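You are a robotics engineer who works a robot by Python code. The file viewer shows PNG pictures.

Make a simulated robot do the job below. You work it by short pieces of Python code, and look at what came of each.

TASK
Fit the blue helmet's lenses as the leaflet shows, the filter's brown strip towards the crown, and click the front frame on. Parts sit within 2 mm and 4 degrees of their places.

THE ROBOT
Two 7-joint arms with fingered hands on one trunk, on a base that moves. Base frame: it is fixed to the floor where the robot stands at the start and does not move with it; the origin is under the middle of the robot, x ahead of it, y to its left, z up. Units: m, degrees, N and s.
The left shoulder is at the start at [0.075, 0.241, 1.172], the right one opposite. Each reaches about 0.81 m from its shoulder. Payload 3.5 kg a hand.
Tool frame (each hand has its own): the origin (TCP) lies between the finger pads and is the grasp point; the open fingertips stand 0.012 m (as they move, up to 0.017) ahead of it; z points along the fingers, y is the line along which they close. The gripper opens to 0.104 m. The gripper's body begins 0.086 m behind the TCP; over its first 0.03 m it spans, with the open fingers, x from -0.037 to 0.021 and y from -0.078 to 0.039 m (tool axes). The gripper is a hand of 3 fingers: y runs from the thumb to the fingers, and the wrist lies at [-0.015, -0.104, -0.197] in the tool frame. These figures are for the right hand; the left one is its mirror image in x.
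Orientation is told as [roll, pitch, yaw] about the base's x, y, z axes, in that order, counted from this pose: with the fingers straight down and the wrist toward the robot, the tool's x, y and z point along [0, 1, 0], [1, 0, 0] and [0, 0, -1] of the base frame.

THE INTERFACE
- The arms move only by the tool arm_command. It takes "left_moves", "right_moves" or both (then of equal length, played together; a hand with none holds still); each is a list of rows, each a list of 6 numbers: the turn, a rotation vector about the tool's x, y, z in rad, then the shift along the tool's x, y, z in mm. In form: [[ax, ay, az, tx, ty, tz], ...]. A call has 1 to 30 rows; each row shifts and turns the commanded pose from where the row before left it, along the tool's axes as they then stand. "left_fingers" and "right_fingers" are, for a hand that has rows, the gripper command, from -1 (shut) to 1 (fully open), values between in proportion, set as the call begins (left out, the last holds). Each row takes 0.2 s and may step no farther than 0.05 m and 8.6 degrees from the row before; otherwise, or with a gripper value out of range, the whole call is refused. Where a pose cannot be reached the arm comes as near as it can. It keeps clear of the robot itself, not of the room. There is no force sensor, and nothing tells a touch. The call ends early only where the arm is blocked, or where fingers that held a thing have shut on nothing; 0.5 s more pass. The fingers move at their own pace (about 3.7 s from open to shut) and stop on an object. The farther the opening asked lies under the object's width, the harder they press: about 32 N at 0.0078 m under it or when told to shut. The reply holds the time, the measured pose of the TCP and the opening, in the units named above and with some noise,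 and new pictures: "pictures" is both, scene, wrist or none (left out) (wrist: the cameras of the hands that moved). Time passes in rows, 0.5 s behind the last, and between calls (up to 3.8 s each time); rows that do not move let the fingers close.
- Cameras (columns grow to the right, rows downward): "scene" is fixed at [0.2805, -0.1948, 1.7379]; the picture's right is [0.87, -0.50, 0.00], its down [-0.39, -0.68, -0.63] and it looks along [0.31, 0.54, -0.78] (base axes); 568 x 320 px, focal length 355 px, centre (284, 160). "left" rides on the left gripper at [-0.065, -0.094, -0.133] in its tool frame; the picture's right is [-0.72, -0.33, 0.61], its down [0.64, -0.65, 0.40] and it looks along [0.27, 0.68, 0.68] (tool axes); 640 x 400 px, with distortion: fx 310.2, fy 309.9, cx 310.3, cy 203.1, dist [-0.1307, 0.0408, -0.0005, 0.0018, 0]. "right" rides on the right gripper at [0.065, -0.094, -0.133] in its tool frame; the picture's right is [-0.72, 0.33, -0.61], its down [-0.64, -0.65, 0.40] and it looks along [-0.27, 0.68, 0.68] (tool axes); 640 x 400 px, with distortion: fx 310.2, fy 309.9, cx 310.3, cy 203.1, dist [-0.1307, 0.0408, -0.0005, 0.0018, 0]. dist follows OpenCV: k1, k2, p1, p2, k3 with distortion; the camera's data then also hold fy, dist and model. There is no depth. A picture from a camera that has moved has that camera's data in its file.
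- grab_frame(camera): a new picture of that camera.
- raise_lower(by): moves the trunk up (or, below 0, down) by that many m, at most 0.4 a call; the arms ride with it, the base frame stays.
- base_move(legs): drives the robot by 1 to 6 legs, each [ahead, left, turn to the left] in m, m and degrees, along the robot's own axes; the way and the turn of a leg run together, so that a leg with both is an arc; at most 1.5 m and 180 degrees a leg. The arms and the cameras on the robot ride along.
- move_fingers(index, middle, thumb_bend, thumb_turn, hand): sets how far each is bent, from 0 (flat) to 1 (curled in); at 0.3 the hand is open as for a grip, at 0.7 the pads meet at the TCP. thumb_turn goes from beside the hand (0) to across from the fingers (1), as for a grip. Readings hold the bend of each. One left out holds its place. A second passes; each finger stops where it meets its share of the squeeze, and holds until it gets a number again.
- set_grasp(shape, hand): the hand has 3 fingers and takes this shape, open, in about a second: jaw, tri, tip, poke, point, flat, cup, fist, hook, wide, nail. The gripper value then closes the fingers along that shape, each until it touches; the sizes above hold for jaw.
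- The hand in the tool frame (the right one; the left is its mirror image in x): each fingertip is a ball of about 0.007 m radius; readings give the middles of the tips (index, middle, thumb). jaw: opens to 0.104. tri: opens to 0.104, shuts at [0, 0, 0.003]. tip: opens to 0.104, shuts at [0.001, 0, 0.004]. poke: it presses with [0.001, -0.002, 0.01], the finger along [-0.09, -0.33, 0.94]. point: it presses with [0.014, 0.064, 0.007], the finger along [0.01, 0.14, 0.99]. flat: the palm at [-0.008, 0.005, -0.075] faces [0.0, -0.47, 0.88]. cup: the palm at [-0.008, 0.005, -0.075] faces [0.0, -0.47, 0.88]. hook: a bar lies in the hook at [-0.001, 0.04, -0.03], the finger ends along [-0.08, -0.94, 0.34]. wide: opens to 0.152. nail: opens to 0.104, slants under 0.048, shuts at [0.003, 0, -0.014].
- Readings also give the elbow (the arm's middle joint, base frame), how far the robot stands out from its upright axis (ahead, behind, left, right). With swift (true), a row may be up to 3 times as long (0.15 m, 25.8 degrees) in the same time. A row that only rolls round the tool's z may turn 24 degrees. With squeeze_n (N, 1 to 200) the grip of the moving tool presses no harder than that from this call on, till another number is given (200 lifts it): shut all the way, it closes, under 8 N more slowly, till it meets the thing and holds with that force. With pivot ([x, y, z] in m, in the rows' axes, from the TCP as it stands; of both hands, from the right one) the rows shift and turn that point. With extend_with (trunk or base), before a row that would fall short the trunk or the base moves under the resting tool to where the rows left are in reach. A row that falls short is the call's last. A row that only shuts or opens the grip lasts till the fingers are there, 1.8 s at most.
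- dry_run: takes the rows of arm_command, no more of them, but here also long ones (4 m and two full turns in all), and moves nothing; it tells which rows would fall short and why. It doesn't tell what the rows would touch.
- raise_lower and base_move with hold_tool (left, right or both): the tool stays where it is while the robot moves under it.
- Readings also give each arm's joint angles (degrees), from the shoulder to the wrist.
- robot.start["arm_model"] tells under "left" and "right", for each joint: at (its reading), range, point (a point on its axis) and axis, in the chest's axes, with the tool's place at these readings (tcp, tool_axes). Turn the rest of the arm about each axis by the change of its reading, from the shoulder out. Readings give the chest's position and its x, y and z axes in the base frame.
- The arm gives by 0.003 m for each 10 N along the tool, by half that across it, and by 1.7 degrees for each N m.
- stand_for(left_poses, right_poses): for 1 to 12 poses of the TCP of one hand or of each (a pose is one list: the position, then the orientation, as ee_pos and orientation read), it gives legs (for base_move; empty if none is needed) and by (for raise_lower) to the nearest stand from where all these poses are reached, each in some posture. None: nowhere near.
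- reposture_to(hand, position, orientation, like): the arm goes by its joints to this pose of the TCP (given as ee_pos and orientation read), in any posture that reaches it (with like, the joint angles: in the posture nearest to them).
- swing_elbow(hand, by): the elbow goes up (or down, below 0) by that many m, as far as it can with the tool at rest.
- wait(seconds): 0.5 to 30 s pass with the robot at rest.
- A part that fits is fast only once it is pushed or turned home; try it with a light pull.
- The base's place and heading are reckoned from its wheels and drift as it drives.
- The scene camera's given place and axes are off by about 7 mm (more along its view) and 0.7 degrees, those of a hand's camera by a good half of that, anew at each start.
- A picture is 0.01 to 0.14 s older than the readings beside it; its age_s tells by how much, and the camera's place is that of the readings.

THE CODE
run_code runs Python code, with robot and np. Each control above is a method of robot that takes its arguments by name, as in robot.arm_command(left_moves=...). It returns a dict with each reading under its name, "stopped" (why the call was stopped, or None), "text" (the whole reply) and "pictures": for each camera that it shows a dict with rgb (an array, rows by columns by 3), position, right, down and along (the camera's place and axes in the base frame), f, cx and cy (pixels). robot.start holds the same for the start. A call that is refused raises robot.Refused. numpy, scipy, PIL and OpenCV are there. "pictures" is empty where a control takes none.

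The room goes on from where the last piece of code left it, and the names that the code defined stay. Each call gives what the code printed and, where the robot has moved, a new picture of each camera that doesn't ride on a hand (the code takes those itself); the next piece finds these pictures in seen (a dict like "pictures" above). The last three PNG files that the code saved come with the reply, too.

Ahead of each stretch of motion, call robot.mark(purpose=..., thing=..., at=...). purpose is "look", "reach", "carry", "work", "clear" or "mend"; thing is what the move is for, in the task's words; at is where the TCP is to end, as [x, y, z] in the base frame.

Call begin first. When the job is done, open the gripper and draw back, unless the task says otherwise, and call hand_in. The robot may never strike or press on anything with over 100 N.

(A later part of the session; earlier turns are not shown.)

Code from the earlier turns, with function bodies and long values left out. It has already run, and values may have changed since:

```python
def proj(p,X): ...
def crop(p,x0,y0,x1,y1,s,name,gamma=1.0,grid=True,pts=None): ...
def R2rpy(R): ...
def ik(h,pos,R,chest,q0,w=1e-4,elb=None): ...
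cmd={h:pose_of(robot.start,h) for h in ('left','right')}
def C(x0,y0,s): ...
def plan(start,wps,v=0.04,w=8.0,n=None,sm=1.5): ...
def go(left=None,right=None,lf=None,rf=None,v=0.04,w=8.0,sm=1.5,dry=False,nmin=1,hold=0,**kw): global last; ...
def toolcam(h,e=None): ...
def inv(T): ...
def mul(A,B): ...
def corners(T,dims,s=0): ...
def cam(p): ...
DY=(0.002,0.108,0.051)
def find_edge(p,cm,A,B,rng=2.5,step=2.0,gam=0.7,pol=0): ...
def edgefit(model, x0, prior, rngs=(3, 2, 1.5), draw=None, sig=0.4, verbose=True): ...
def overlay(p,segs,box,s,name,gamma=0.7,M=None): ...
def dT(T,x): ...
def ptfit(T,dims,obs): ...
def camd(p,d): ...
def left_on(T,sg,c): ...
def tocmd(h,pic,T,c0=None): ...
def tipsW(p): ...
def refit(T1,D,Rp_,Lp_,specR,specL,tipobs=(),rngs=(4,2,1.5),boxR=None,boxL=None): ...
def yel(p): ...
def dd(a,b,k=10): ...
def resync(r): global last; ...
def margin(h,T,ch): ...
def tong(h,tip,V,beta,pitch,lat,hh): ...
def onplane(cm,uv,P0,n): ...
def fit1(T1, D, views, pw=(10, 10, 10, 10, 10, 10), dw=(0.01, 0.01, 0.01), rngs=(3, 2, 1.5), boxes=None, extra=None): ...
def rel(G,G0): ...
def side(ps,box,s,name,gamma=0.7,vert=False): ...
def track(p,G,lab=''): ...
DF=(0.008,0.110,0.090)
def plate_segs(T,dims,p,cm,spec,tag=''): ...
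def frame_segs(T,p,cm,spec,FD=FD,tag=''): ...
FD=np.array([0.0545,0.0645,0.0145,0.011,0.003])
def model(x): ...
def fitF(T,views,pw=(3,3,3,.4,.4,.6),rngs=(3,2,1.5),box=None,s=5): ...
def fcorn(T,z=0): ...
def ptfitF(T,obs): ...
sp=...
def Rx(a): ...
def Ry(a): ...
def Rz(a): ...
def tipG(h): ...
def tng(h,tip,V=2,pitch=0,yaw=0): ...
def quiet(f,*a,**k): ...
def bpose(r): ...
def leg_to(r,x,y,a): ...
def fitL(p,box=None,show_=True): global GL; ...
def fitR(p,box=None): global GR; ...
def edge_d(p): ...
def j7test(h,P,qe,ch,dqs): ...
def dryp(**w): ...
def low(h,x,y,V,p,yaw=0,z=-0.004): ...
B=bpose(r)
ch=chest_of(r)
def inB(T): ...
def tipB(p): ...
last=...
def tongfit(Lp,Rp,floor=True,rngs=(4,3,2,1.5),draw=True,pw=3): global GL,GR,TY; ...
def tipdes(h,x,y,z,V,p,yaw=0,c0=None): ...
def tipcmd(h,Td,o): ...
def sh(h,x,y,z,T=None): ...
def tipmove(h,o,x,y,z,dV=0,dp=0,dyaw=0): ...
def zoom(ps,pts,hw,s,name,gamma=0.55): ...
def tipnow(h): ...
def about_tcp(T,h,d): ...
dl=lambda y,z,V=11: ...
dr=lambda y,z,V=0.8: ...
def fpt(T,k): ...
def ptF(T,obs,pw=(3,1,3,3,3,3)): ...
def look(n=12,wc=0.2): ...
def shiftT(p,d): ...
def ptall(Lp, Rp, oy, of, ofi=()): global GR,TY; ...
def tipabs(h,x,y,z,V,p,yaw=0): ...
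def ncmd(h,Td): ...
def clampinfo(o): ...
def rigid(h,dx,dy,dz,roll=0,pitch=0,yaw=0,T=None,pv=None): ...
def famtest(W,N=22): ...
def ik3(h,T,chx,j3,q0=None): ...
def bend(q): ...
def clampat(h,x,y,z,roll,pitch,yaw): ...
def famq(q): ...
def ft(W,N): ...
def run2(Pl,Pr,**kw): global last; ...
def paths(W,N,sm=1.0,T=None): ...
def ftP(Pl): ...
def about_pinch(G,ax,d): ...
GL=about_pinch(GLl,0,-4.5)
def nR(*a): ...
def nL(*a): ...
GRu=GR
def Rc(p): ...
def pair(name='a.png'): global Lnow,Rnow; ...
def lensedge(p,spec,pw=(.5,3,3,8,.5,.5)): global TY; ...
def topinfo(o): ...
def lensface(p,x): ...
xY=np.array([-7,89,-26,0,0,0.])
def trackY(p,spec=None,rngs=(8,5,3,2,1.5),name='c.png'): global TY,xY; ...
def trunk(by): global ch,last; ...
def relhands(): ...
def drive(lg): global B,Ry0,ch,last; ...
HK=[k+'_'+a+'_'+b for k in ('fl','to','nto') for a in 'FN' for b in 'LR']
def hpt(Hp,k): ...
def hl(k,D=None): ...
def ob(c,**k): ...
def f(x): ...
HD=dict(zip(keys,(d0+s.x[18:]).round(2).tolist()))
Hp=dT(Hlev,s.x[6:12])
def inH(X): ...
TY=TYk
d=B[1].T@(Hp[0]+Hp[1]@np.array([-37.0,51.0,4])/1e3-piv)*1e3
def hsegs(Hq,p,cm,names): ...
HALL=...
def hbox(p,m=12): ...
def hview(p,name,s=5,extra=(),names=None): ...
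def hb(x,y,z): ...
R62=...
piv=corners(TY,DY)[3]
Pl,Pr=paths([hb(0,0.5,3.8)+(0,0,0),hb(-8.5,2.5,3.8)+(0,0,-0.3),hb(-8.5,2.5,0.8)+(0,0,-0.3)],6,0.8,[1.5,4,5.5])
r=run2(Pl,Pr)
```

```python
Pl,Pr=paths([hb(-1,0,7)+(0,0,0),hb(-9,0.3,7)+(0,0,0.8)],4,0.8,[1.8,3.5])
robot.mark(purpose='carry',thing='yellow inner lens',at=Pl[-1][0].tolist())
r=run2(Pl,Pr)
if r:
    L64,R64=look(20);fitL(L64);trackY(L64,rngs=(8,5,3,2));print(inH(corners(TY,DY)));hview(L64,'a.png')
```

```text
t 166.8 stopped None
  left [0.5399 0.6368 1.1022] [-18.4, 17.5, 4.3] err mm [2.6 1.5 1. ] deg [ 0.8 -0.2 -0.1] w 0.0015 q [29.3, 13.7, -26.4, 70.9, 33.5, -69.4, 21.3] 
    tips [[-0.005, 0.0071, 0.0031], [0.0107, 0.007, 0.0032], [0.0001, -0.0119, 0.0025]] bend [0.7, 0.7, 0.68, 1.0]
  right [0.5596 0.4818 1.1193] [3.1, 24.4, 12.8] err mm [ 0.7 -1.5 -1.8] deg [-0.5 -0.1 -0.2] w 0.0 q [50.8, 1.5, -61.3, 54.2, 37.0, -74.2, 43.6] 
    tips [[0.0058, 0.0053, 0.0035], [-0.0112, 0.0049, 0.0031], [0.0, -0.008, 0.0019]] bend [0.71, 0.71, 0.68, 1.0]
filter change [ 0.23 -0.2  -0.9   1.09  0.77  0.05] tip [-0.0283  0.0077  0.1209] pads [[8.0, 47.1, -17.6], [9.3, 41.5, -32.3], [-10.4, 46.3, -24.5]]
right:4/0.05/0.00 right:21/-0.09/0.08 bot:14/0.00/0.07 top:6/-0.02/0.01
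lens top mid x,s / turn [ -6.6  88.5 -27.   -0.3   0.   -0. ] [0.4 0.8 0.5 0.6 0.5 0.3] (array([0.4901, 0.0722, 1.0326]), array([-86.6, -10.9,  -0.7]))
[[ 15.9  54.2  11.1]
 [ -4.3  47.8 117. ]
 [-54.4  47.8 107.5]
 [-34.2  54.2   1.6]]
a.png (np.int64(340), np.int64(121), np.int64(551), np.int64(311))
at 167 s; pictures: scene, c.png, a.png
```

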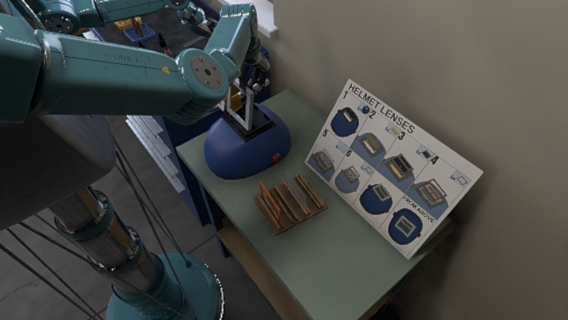

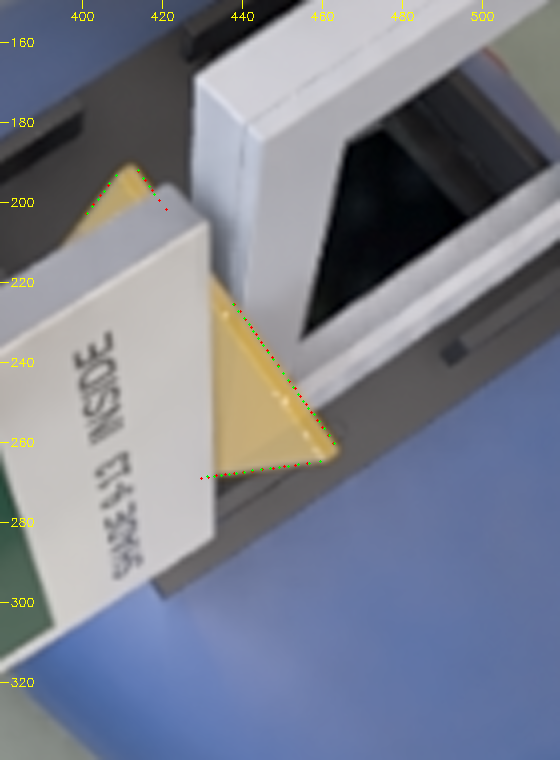

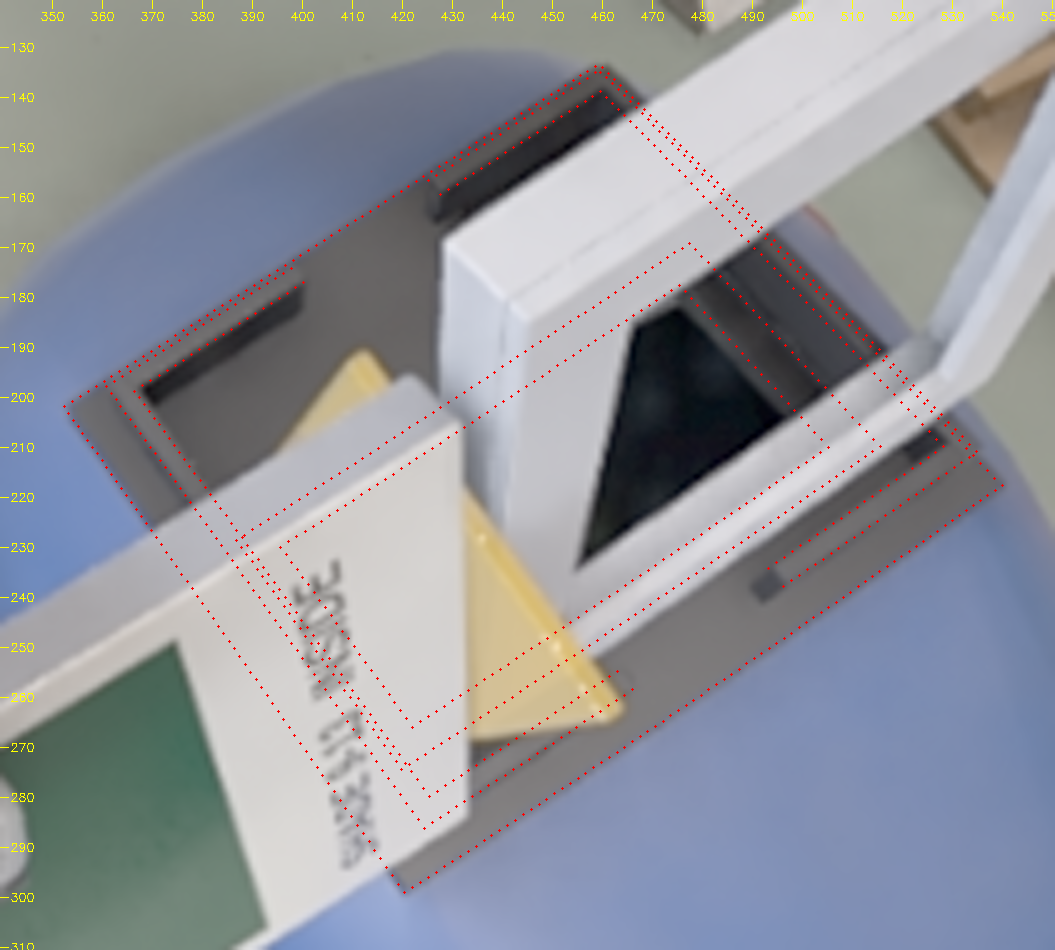

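```python
Pl,Pr=paths([hb(-3.4,-2.6,-0.5)+(0,0,0),hb(-3.4,-2.6,-6.0)+(0,0,0)],4,0.6,[1.6,3.6])
Tl=sh('left',0,2.5,0,Pl[-1]);Tr1=sh('right',1,-3,0,about_tcp(Pr[-1],'right',-3.5));Tr2=sh('right',10,-11,0,about_tcp(Pr[-1],'right',-5))
Pl=Pl+plan(Pl[-1],[Tl],1,90,3,0.01)+[Tl]*3;Pr=Pr+plan(Pr[-1],[Tr1],1,90,3,0.01)+plan(Tr1,[Tr2],1,90,3,0.01)
print(margin('right',Tr2,ch))
robot.mark(purpose='carry',thing='yellow inner lens',at=Pr[-1][0].tolist())
r=run2(Pl,Pr)
if r:
    L65,R65=look(20);fitL(L65);hview(R65,'a.png');hview(L65,'b.png')
```

```text
0.031100386991352202
t 169.0 stopped None
  left [0.5345 0.6361 1.0965] [-18.4, 17.6, 4.2] err mm [0.6 1.4 1.3] deg [ 0.8 -0.1 -0.2] w 0.0015 q [28.4, 13.7, -26.4, 71.1, 33.4, -68.7, 21.3] 
    tips [[-0.005, 0.0071, 0.0031], [0.0107, 0.007, 0.0032], [0.0001, -0.0119, 0.0025]] bend [0.7, 0.7, 0.68, 1.0]
  right [0.5672 0.4714 1.1155] [-1.8, 24.7, 10.7] err mm [-0.4  0.4  0.4] deg [ 0.   0.  -0.3] w 0.0 q [52.4, -0.7, -62.6, 49.0, 35.2, -75.1, 42.5] 
    tips [[0.0058, 0.0053, 0.0035], [-0.0113, 0.0051, 0.0044], [0.0, -0.008, 0.0019]] bend [0.71, 0.71, 0.68, 1.0]
filter change [-0.24  0.81  2.03 -1.93  0.17 -0.48] tip [-0.0327  0.0075  0.12  ] pads [[7.9, 47.0, -18.1], [9.3, 41.9, -32.9], [-10.5, 46.3, -25.0]]
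a.png (np.int64(98), np.int64(100), np.int64(308), np.int64(305))
b.png (np.int64(337), np.int64(115), np.int64(550), np.int64(305))
at 169 s; pictures: scene, a.png, b.png
```

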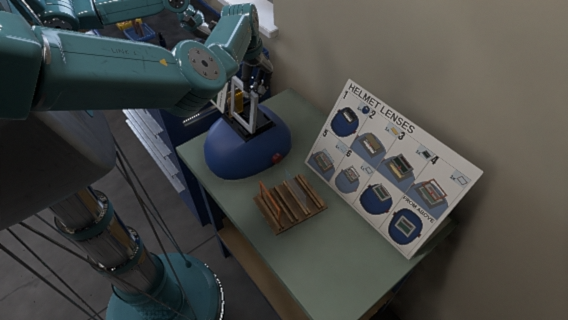

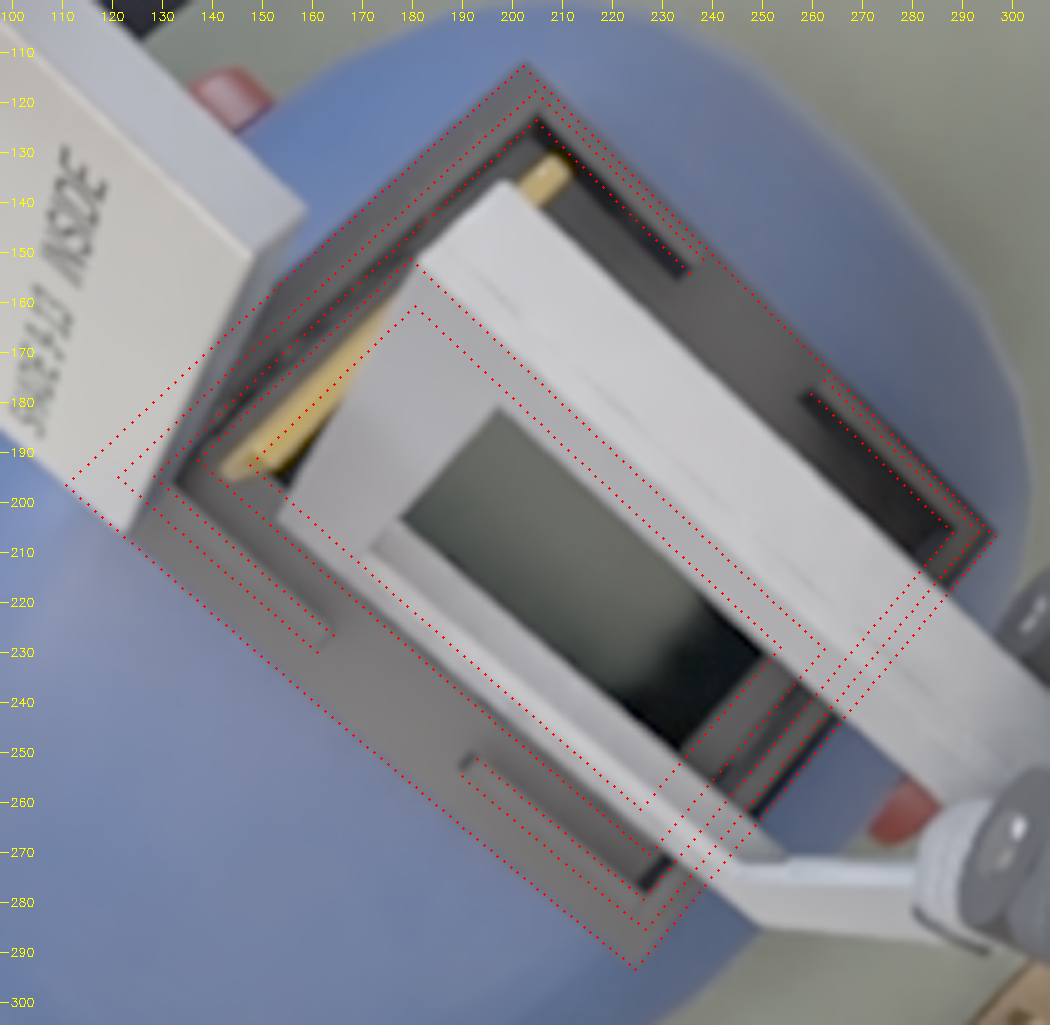

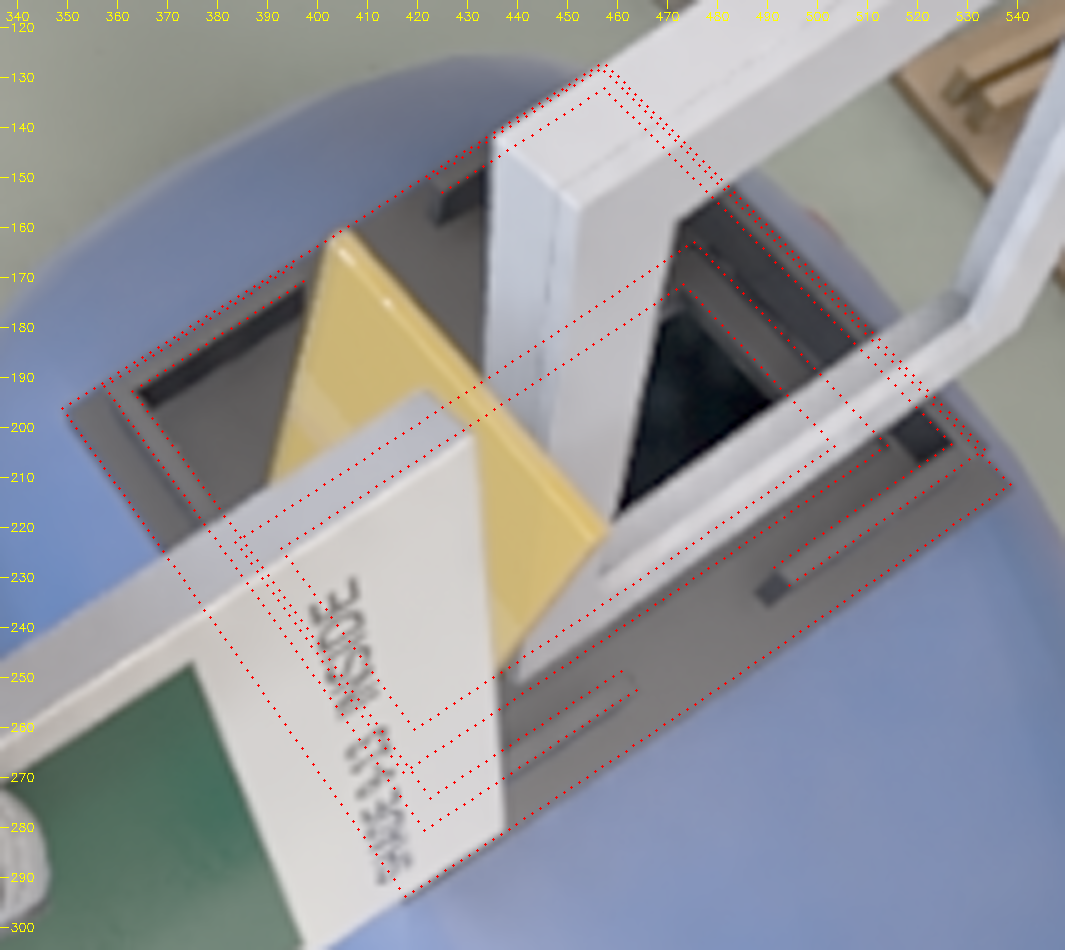

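```python
c=C(98,100,5);c2=C(337,115,5)
TY=mul(Hp,(np.array([-0.012,0.045,0.051]),Rx(-82)@np.array([[0,0,-1],[0,1,0],[1,0,0]],float).T))
TY=ptfit(TY,DY,[(L65,1,c2(347,228),1),(L65,2,c2(612,527),1),(R65,2,c(217,468),-1),(R65,1,c(574,168),1)])
spA=[('right',0.03,0.97),('bot',0.03,0.5),('top',0.3,0.97)]
TY=mul(Hp,(inH(TY[0]-TY[1][:,1]*0.054)/1e3+Rx(-82)@np.array([0,0.054,0]),Rx(-82)@np.array([[0,0,-1],[0,1,0],[1,0,0]],float).T))
def onfloor(T): return np.r_[(((corners(T,DY)[[0,3]]-Hp[0])@Hp[1]*1e3)[:,1].mean()-51.5)/2]
TY=fit1(TY,DY,[(L65,spA),(R65,[('right',0.02,0.1),('right',0.55,0.97)])],pw=(5,5,5,5,5,5),rngs=(6,4,2,1.5),boxes=[(380,140,480,260),(120,110,230,220)],extra=onfloor)
print(inH(corners(TY,DY)))
T=ptF(mul(R65['tool'],GRu),[(R65,'FRt',c(411,262)),(R65,'FRb',c(507,176)),(R65,'NLt',c(762,925)),(R65,'FRi',c(499,408)),(R65,'FLi',c(365,553)),(R65,'FLt',c(275,515)),(R65,'NLi',c(733,871)),(L65,'FRi',c2(679,222)),(L65,'FRt',c2(580,208)),(L65,'FRb',c2(492,141)),(L65,'FLt',c2(516,687)),(L65,'NLt',c2(1016,331)),(L65,'NLi',c2(969,321))])
GR=mul(inv(R65['tool']),T);print(inH(fcorn(T,-0.006)))
```

```text
pt [ 2.4 -4.8 -2.5 -0.8  0.5 -2.7] [ 0.4 -1.9  0.9  1.2  2.4 -2.5 -3.4  1.4]
Lright:38/-0.00/0.12 Lbot:16/-0.79/0.64 Ltop:23/-0.08/0.07 Rright:3/0.09/0.00 Rright:18/-0.06/0.15
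[ 0.56  1.35  0.04 -0.64  0.12 -0.67 -0.   -0.   -0.    0.84  0.94  0.51 -0.12  0.14 -0.07] [0.65 1.19 0.49 0.71 0.32 0.84 0.01 0.01 0.01]
[[ 11.2  50.9   0.5]
 [ 12.4  37.1 107.6]
 [-38.6  37.2 108.2]
 [-39.8  51.    1. ]]
pt [-2.66 -0.35 -0.47 -0.64  0.25  1.84] [-0.1  0.7 -2.   1.8  0.3 -0.1 -0.7  0.9 -1.3  2.2  0.6  0.7 -0.2  1.3 -1.3 -1.3 -1.4 -0.7 -0.6 -1.9 -2.  -1.  -1.5 -1.   0.3  0.9]
[[-31.7  35.8  23.9]
 [-11.9  34.3 151.4]
 [-10.  -74.7 149.8]
 [-29.8 -73.1  22.3]]
at 169 s; pictures: a.png, b.png
```

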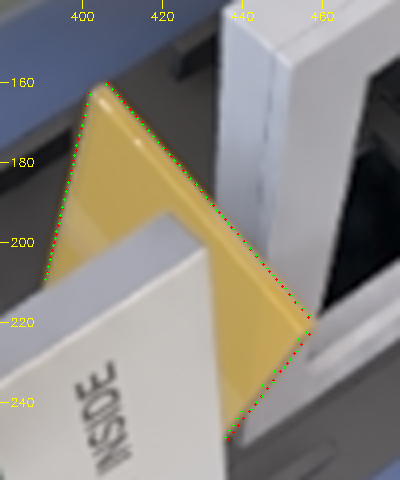

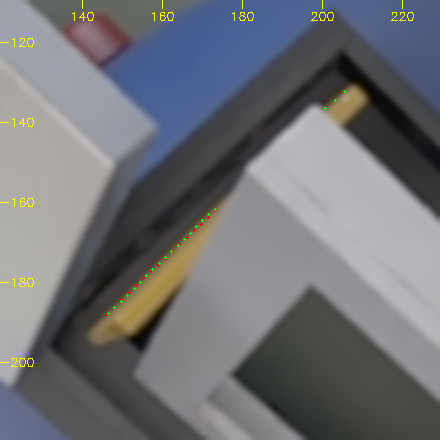

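```python
def shH(h,x,y,z,T=None): return sh(h,*hb(x,y,z),T=T)
wr=[shH('right',6,-25,0),shH('right',16,-77,-3)];wl=[shH('left',-18,25,30)]
robot.mark(purpose='carry',thing='yellow inner lens',at=wr[-1][0].tolist())
r=go(left=wl,right=wr,v=0.009,sm=2)
if r:
    L66,R66=look(20);fitL(L66);hview(R66,'a.png');hview(L66,'b.png')
```

```text
11 rows t 171.5 stopped None
  left [0.5147 0.6586 1.1252] [-18.9, 17.7, 4.2] err mm [2.4 1.9 0. ] deg [ 0.3 -0.  -0. ] w 0.0015 q [25.2, 18.8, -23.9, 81.8, 36.1, -74.9, 22.8] 
    tips [[-0.005, 0.0071, 0.0031], [0.0107, 0.007, 0.0032], [0.0001, -0.0119, 0.0025]] bend [0.7, 0.7, 0.68, 1.0]
  right [0.595  0.3971 1.113 ] [-2.0, 24.9, 10.6] err mm [ 0.2 -0.1  0.8] deg [-0.2  0.2 -0.3] w 0.0 q [51.1, 9.2, -59.4, 54.0, 37.8, -74.3, 36.0] 
    tips [[0.0058, 0.0053, 0.0035], [-0.0113, 0.0051, 0.0044], [0.0, -0.008, 0.0019]] bend [0.71, 0.71, 0.68, 1.0]
filter change [ 0.09 -0.14  0.04  0.02  0.05 -0.02] tip [-0.0327  0.0076  0.1202] pads [[7.8, 47.1, -18.1], [9.2, 42.0, -32.9], [-10.6, 46.4, -25.1]]
a.png (np.int64(7), np.int64(48), np.int64(245), np.int64(265))
b.png (np.int64(350), np.int64(110), np.int64(544), np.int64(280))
at 172 s; pictures: scene, a.png, b.png
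```

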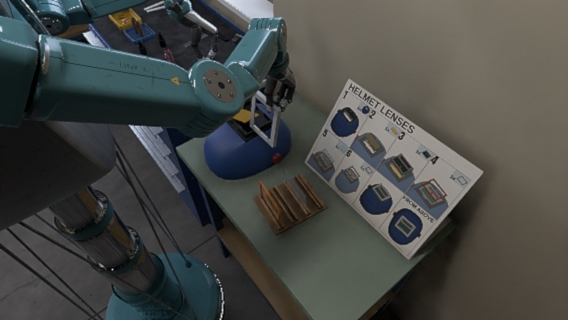

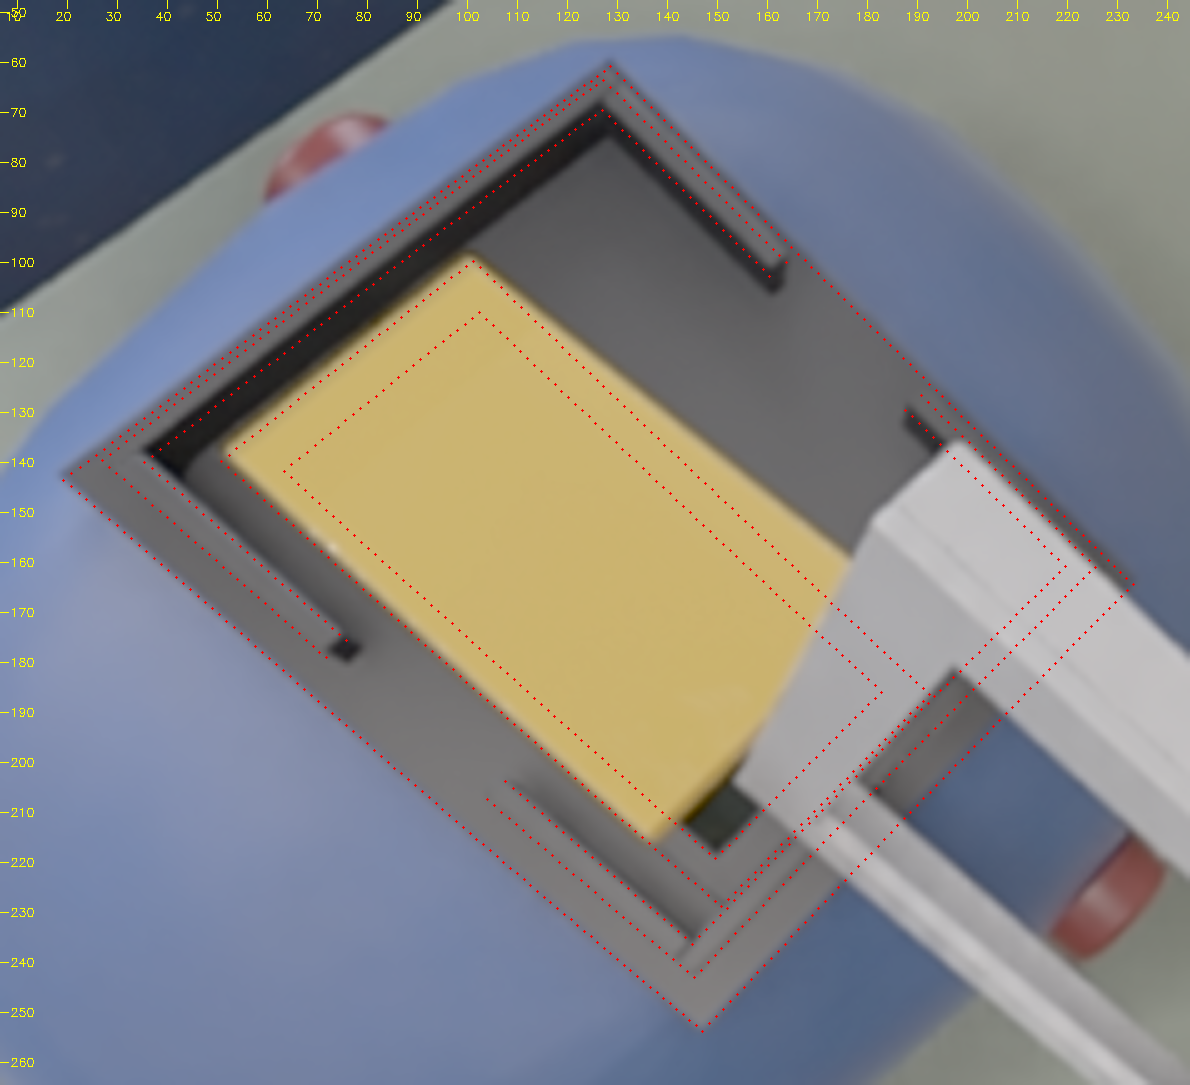

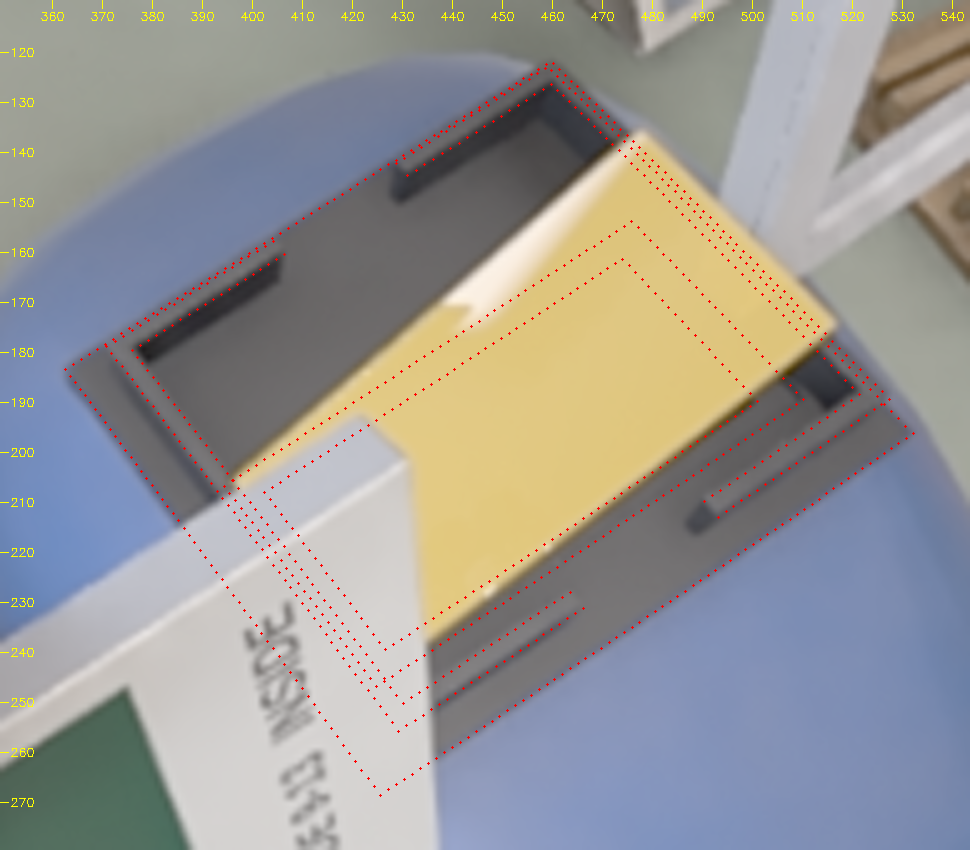

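```python
def hfit(p,names,rngs=(2.5,1.5,1.2),name=None,pw=(2,.3)):
    # shift the camera so that the holder model fits; gives the corrected camera
    model=lambda x:hsegs(Hp,p,camd(p,x),names)
    x,sd,M=edgefit(model,np.zeros(6),lambda x:np.r_[x[:3]/pw[0],x[3:]/pw[1]],rngs,verbose=False);print(p['hand'],'cam shift',x.round(2),[len(m) for m in M])
    if name: overlay(p,model(x),hbox(p),5,name,gamma=0.5,M=M)
    return x
nR_=[('fl_N_L','fl_N_R',.05,.95),('fl_N_L','fl_F_L',.05,.95),('fl_F_L','fl_F_R',.05,.6),('fl_N_R','fl_F_R',.02,.2),('ti_F_L','ti_N_L',.05,.95),('ti_F_L','nti_F_L',.1,.9),('bi_F_L','nbi_F_L',.1,.9),('bi_F_L','bi_N_L',.03,.3)]
nL_=[('fl_N_L','fl_N_R',.15,.95),('fl_F_L','fl_N_L',.03,.33),('fl_F_L','fl_F_R',.38,.58),('ti_F_L','nti_F_L',.1,.9),('bi_F_L','nbi_F_L',.1,.9),('ti_F_R','nti_F_R',.1,.9),('bi_F_R','nbi_F_R',.1,.9),('fl_F_R','fl_N_R',.03,.2),('fl_F_R','fl_N_R',.8,.97)]
xR=hfit(R66,nR_);xL=hfit(L66,nL_)
c=C(7,48,5);c2=C(350,110,5)
TY=mul(Hp,(np.array([-0.012,0.006,0.025]),Rx(-28)@np.array([[0,0,-1],[0,1,0],[1,0,0]],float).T))
def pfit(T,D,views,pw=(5,5,5,5,5,5),rngs=(4,2.5,1.5),names=('a.png','b.png'),dw=1e-3,s=5):
    def model(x):
        o=[]
        for p,xc,spc in views: o+=plate_segs(dT(T,x[:6]),np.array(D)+np.array([0,1,1])*x[6]/1e3,p,camd(p,xc),spc,p['hand'][0].upper())
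        return o
    x,sd,M=edgefit(model,np.zeros(7),lambda x:np.r_[x[:6]/np.array(pw),x[6]/dw],rngs);print(x.round(2),sd.round(2))
    for (p,xc,spc),nm in zip(views,names): overlay(p,model(x),hbox(p),s,nm,gamma=0.5,M=M)
    return dT(T,x[:6])
TY=pfit(TY,DY,[(R66,xR,[('top',.05,.7),('left',.05,.95),('bot',.05,.95),('right',.75,.97)]),(L66,xL,[('top',.1,.95),('right',.05,.95),('bot',.2,.95)])],dw=0.5)
print(inH(corners(TY,DY,1)))
```

```text
right cam shift [-0.78  0.3   3.09 -0.   -0.09 -0.1 ] [76, 62, 41, 12, 52, 19, 18, 14]
left cam shift [ 1.64 -0.22  3.24 -0.01  0.03  0.01] [51, 14, 11, 14, 14, 13, 13, 0, 3]
Rtop:34/-0.00/0.00 Rleft:28/-0.00/0.01 Rbot:51/0.20/0.01 Rright:7/0.13/0.10 Ltop:47/0.10/0.00 Lright:25/-0.09/0.10 Lbot:39/-0.30/0.00
[ 2.61  1.33  0.26 -0.16  0.06  1.24 -0.08] [0.28 0.19 0.1  0.18 0.72 0.2  0.21]
[[ 13.6  53.8  -3.2]
 [ 13.9 -42.7  45.4]
 [-37.1 -42.8  45.5]
 [-37.4  53.7  -3.1]]
at 172 s; pictures: a.png, b.png
```

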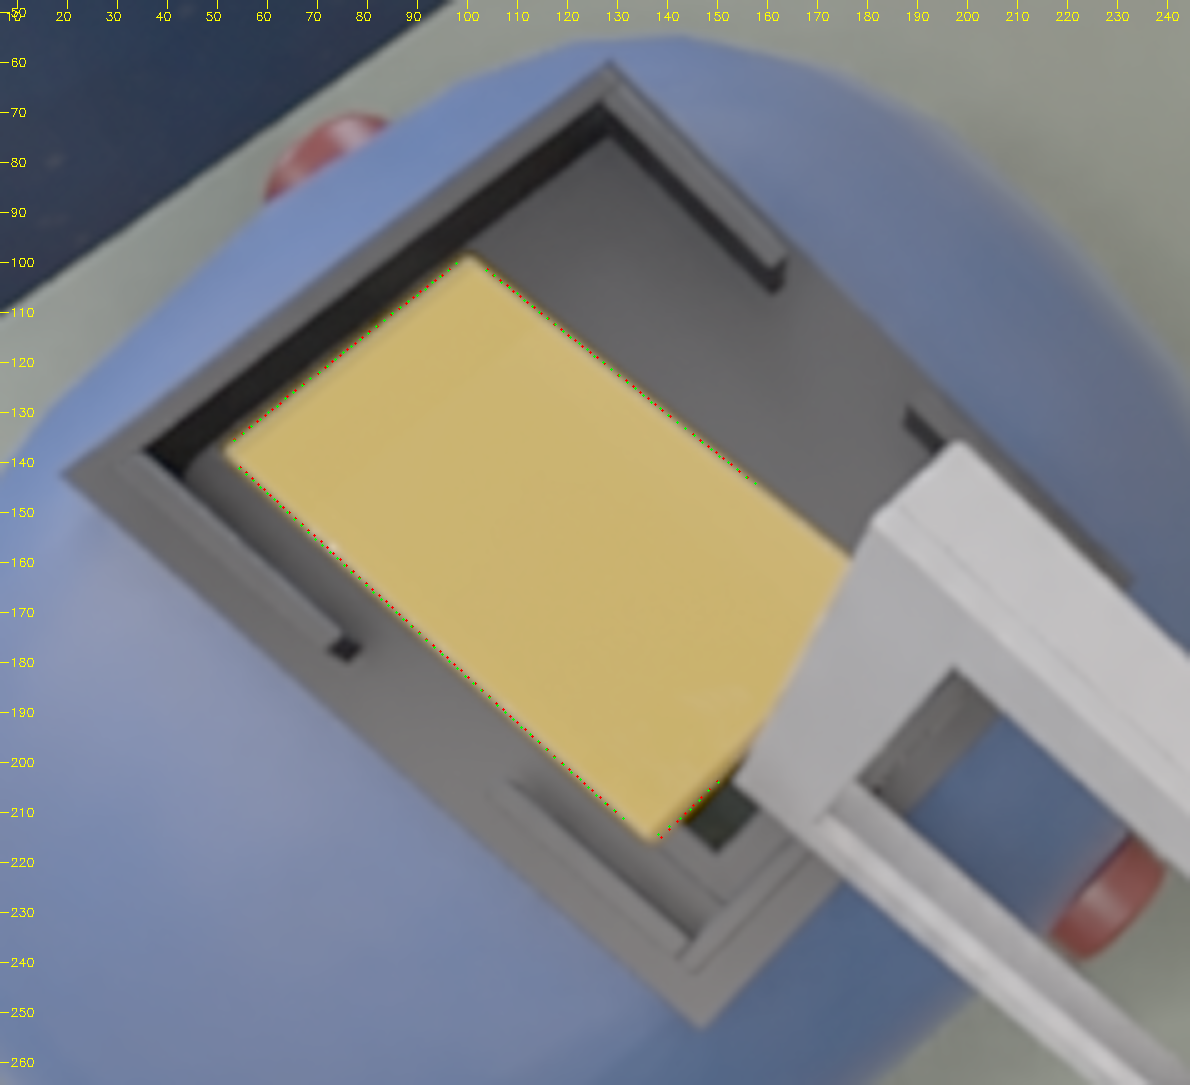

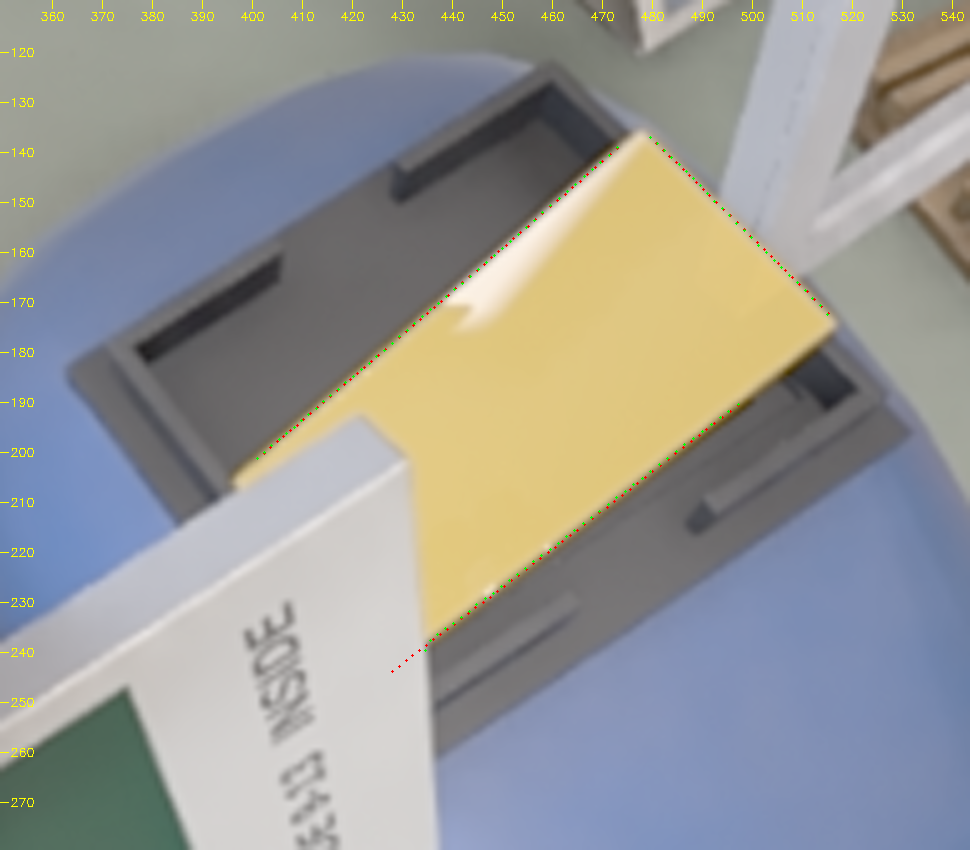

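```python
wr=[shH('right',0,-7,-3)+(0.0025,),shH('right',0,-12,-3)+(0.0015,),shH('right',0,-25,3)+(0.006,),shH('right',-5,-40,15)+(0.01,)]
robot.mark(purpose='carry',thing='yellow inner lens',at=wr[-1][0].tolist())
r=go(right=wr,sm=1)
if r:
    L67,R67=look(20);crop(R67,*hbox(R67),4,'a.png',0.55);crop(L67,*hbox(L67),5,'b.png',0.55)
```

```text
12 rows t 175.0 stopped None
  right [0.5963 0.3574 1.1283] [-1.8, 24.7, 10.7] err mm [0.5 0.5 1.1] deg [ 0.   0.  -0.3] w 0.0 q [50.3, 17.3, -59.5, 63.7, 40.9, -77.2, 36.2] 
    tips [[0.0058, 0.0053, 0.0035], [-0.0109, 0.005, 0.0043], [0.0, -0.008, 0.0019]] bend [0.71, 0.71, 0.68, 1.0]
at 175 s; pictures: scene, a.png, b.png
```

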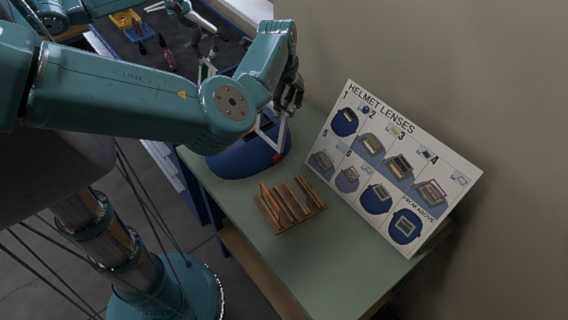

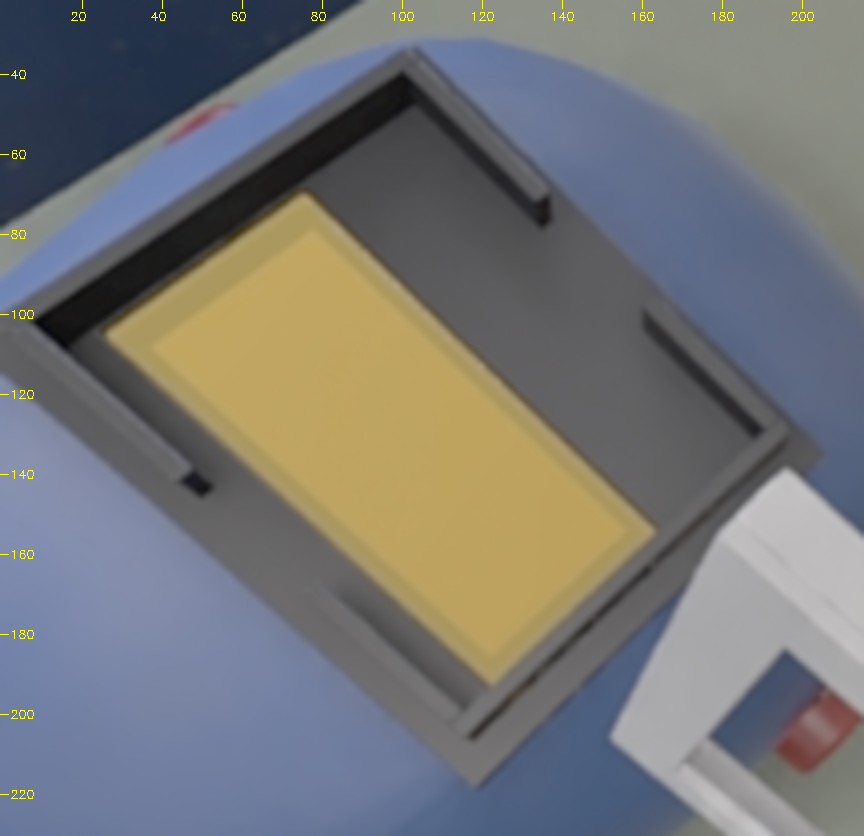

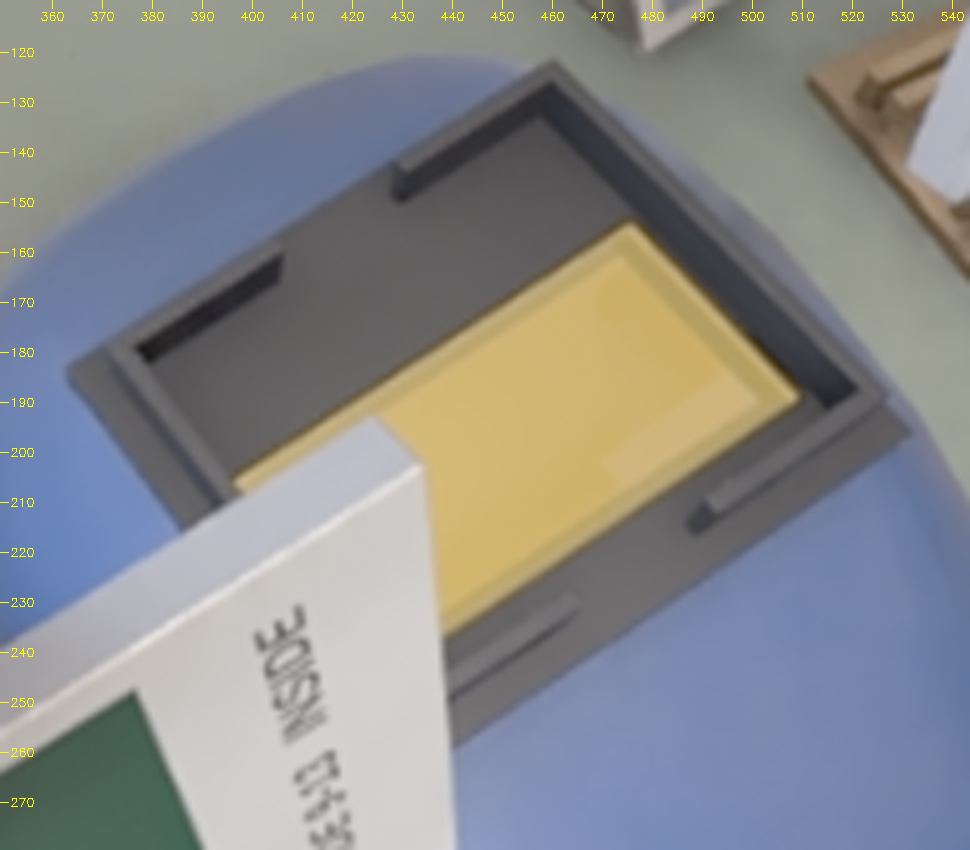

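```python
nR2=[('fl_N_L','fl_N_R',.15,.95),('fl_N_L','fl_F_L',.15,.95),('fl_F_L','fl_F_R',.05,.95),('fl_N_R','fl_F_R',.02,.6),('ti_F_L','ti_N_L',.05,.95),('ti_F_L','nti_F_L',.1,.9),('bi_F_L','nbi_F_L',.1,.9),('bi_F_L','bi_N_L',.03,.3),('ti_F_R','nti_F_R',.1,.9),('bi_F_R','nbi_F_R',.2,.9)]
xR=hfit(R67,nR2);xL=hfit(L67,nL_+[('fl_F_R','fl_N_R',.2,.8),('ti_F_R','ti_N_R',.05,.95)])
TY=mul(Hp,(np.array([-0.012,0.0,-0.001]),np.array([[0,0,-1],[0,1,0],[1,0,0]],float).T))
TY=pfit(TY,DY,[(R67,xR,[('top',.05,.93,-1),('left',.05,.95,-1),('bot',.07,.95,-1)]),(L67,xL,[('top',.1,.95,-1),('right',.05,.95,-1),('bot',.05,.8,-1)])],rngs=(3,2,1.5),s=4)
print(inH(corners(TY,DY,-1)),HD);fitL(L67)
```

```text
right cam shift [-2.08 -0.03  2.34 -0.07 -0.01 -0.14] [66, 53, 65, 33, 51, 18, 17, 13, 17, 14]
left cam shift [ 1.6  -0.51  3.56 -0.05  0.04  0.04] [51, 14, 11, 14, 14, 13, 13, 0, 3, 0, 39]
Rtop:54/-0.10/0.01 Rleft:27/-0.00/0.01 Rbot:58/0.21/0.01 Ltop:41/0.10/0.00 Lright:21/-0.01/0.01 Lbot:38/-0.30/0.09
[ 0.92 -0.7   0.11 -0.18  0.23  1.01 -0.  ] [0.27 0.77 0.1  0.26 0.79 1.58 0.  ]
[[ 13.5  53.4  -0.1]
 [ 13.8 -54.6  -2. ]
 [-37.2 -54.8  -1.8]
 [-37.5  53.2   0.1]] {'ix': 45.64, 'iy': 55.41, 't': 3.9, 'h': 14.38, 'nw': 16.24, 'fx': 56.4, 'fy': 66.59, 'r1': 13.91, 'r0': -38.44, 'ry': 54.23, 'w1': 8.56, 'w0': -33.01, 'wy': 47.67, 'rd': 2.17}
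filter change [-0.66  0.47  1.42 -1.14 -1.46  0.36] tip [-0.0356  0.0064  0.1197] pads [[7.8, 47.1, -17.9], [8.6, 43.1, -31.2], [-10.3, 46.5, -25.3]]
at 175 s; pictures: a.png, b.png
```

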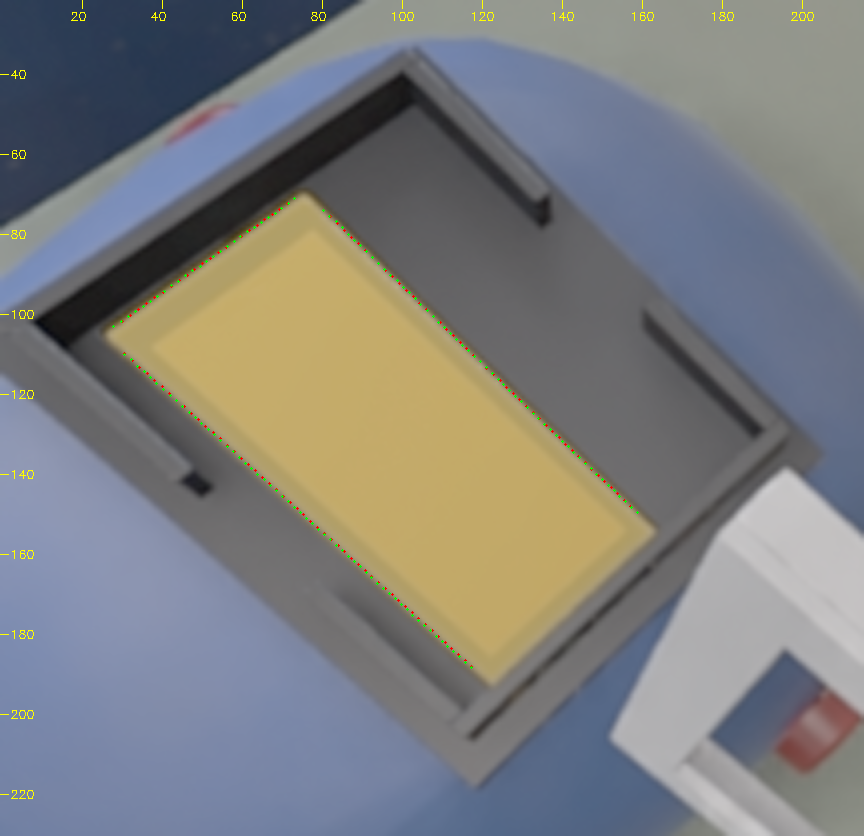

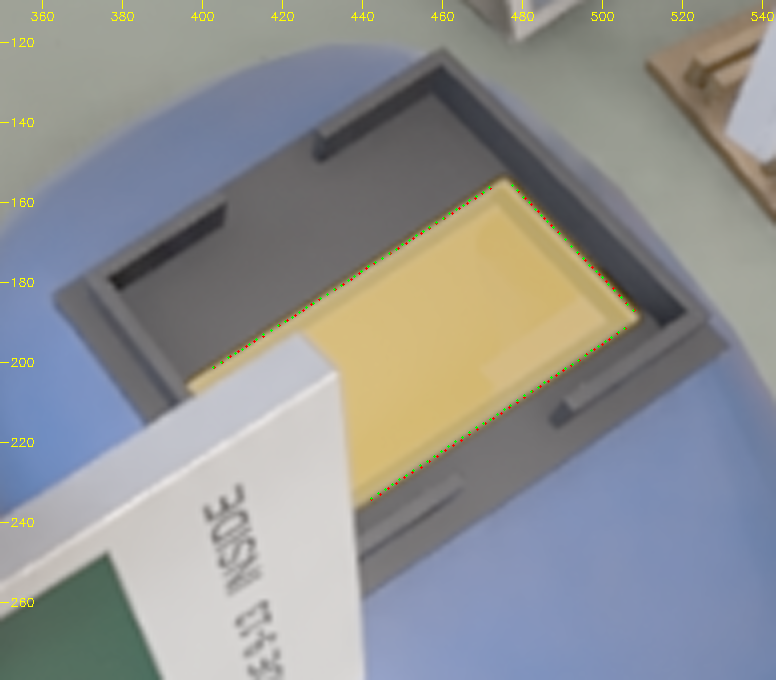

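```python
Hp=(Hp[0]-Hp[1]@np.array([0,0,0.001]),Hp[1])
def filt(x,y,z,al,phi=0,yaw=0):
    # foot = middle of the -w edge, in holder mm; al: angle from flat; phi: far corner lower
    R=Rz(yaw)@Ry(phi)@Rx(-al)@np.array([[0,0,1],[0,-1,0],[1,0,0]],float).T
    return mul(Hp,(np.array([x,y,z])/1e3+R[:,1]*0.055,R))
Tf=filt(-3,47,36,86,4);print(inH(corners(Tf,DF)),Tf[1][:,0]);Tl=mul(Tf,inv(GL));print(Tl[0],R2rpy(Tl[1]))
T=quiet(fitF,mul(R67['tool'],GR),[(R67,sp)],pw=(2,1,3,1,1,1),rngs=(2.5,1.5,1),box=(130,120,340,300),s=4);print(rel(mul(inv(R67['tool']),T),GR));GR=mul(inv(R67['tool']),T);print(((tipsW(R67)-T[0])@T[1]*1e3).round(1))
PK=(np.array([0.548,0.125,0.850]),Rz(8.7))
def frm(z,al):
    # pivot: back edge of the foot, on the table; al: angle from flat, it falls to the right
    R=Rx(-al);return mul(PK,(np.array([0,0,z/1e3])+R@np.array([0,-FD[1],FD[3]]),R))
Tr=mul(frm(207,82),inv(GR));print(Tr[0],R2rpy(Tr[1]),fcorn(frm(0,0)))
ch2=(ch[0]+B[1]@np.array([0.01,0,-0.197]),ch[1])
for h,T_ in (('left',Tl),('right',Tr)):
    q=np.array(last[h+'_joint angles'])
    for P_ in plan(cmd[h],[T_])[::3]+[T_]: q,e=ik(h,P_[0],P_[1],ch,q)
    print(h,q.round(),round(e,4),round(margin(h,T_,ch),3),end=' | ')
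    T2=T_ if h=='left' else mul(frm(0,75),inv(GR));q,e=ik(h,T2[0],T2[1],ch2,q);print(q.round(),round(margin(h,T2,ch2),3))
go(left=[Tl],right=[Tr],dry=True)
```

```text
[[ 49.5  39.3 142.3]
 [ 41.9  47.   32.9]
 [-47.9  47.   39.1]
 [-40.2  39.3 148.6]] [-0.1433  0.9873  0.069 ]
[0.5472 0.5615 1.1133] [-13.3605  -2.2094  93.9134]
[-0.55 -0.61  0.93  0.62 -0.9   0.16]
[[-24.6 -49.8  -7.5]
 [-41.3 -49.9  -7.2]
 [-30.3 -55.2   4.8]]
[0.5194 0.1122 1.1764] [ -2.7163  23.4355 -81.3404] [[ 0.6019  0.1332  0.8618]
 [ 0.6214  0.0057  0.8618]
 [ 0.5136 -0.0108  0.8618]
 [ 0.4941  0.1168  0.8618]]
left [ 34. -21. -30.  46. -38. -96. 125.] 0.0 0.027 | [  32.  -23.  -27.   86.  -52. -115.   94.] 0.098
right [  23.   50.  -29.  101.   43. -104.  114.] 0.0 0.168 | [ 17.  53. -23.  98.  50. -97. 109.] 0.158
13 rows; DRY: every row is in reach
left fingertips at the last pose, as now bent (base frame): [[0.555, 0.57, 1.113], [0.541, 0.568, 1.109], [0.55, 0.552, 1.11]]
right fingertips at the last pose, as now bent (base frame): [[0.526, 0.11, 1.174], [0.508, 0.107, 1.174], [0.518, 0.12, 1.18]]
at 175 s; pictures: scene, a.png
```

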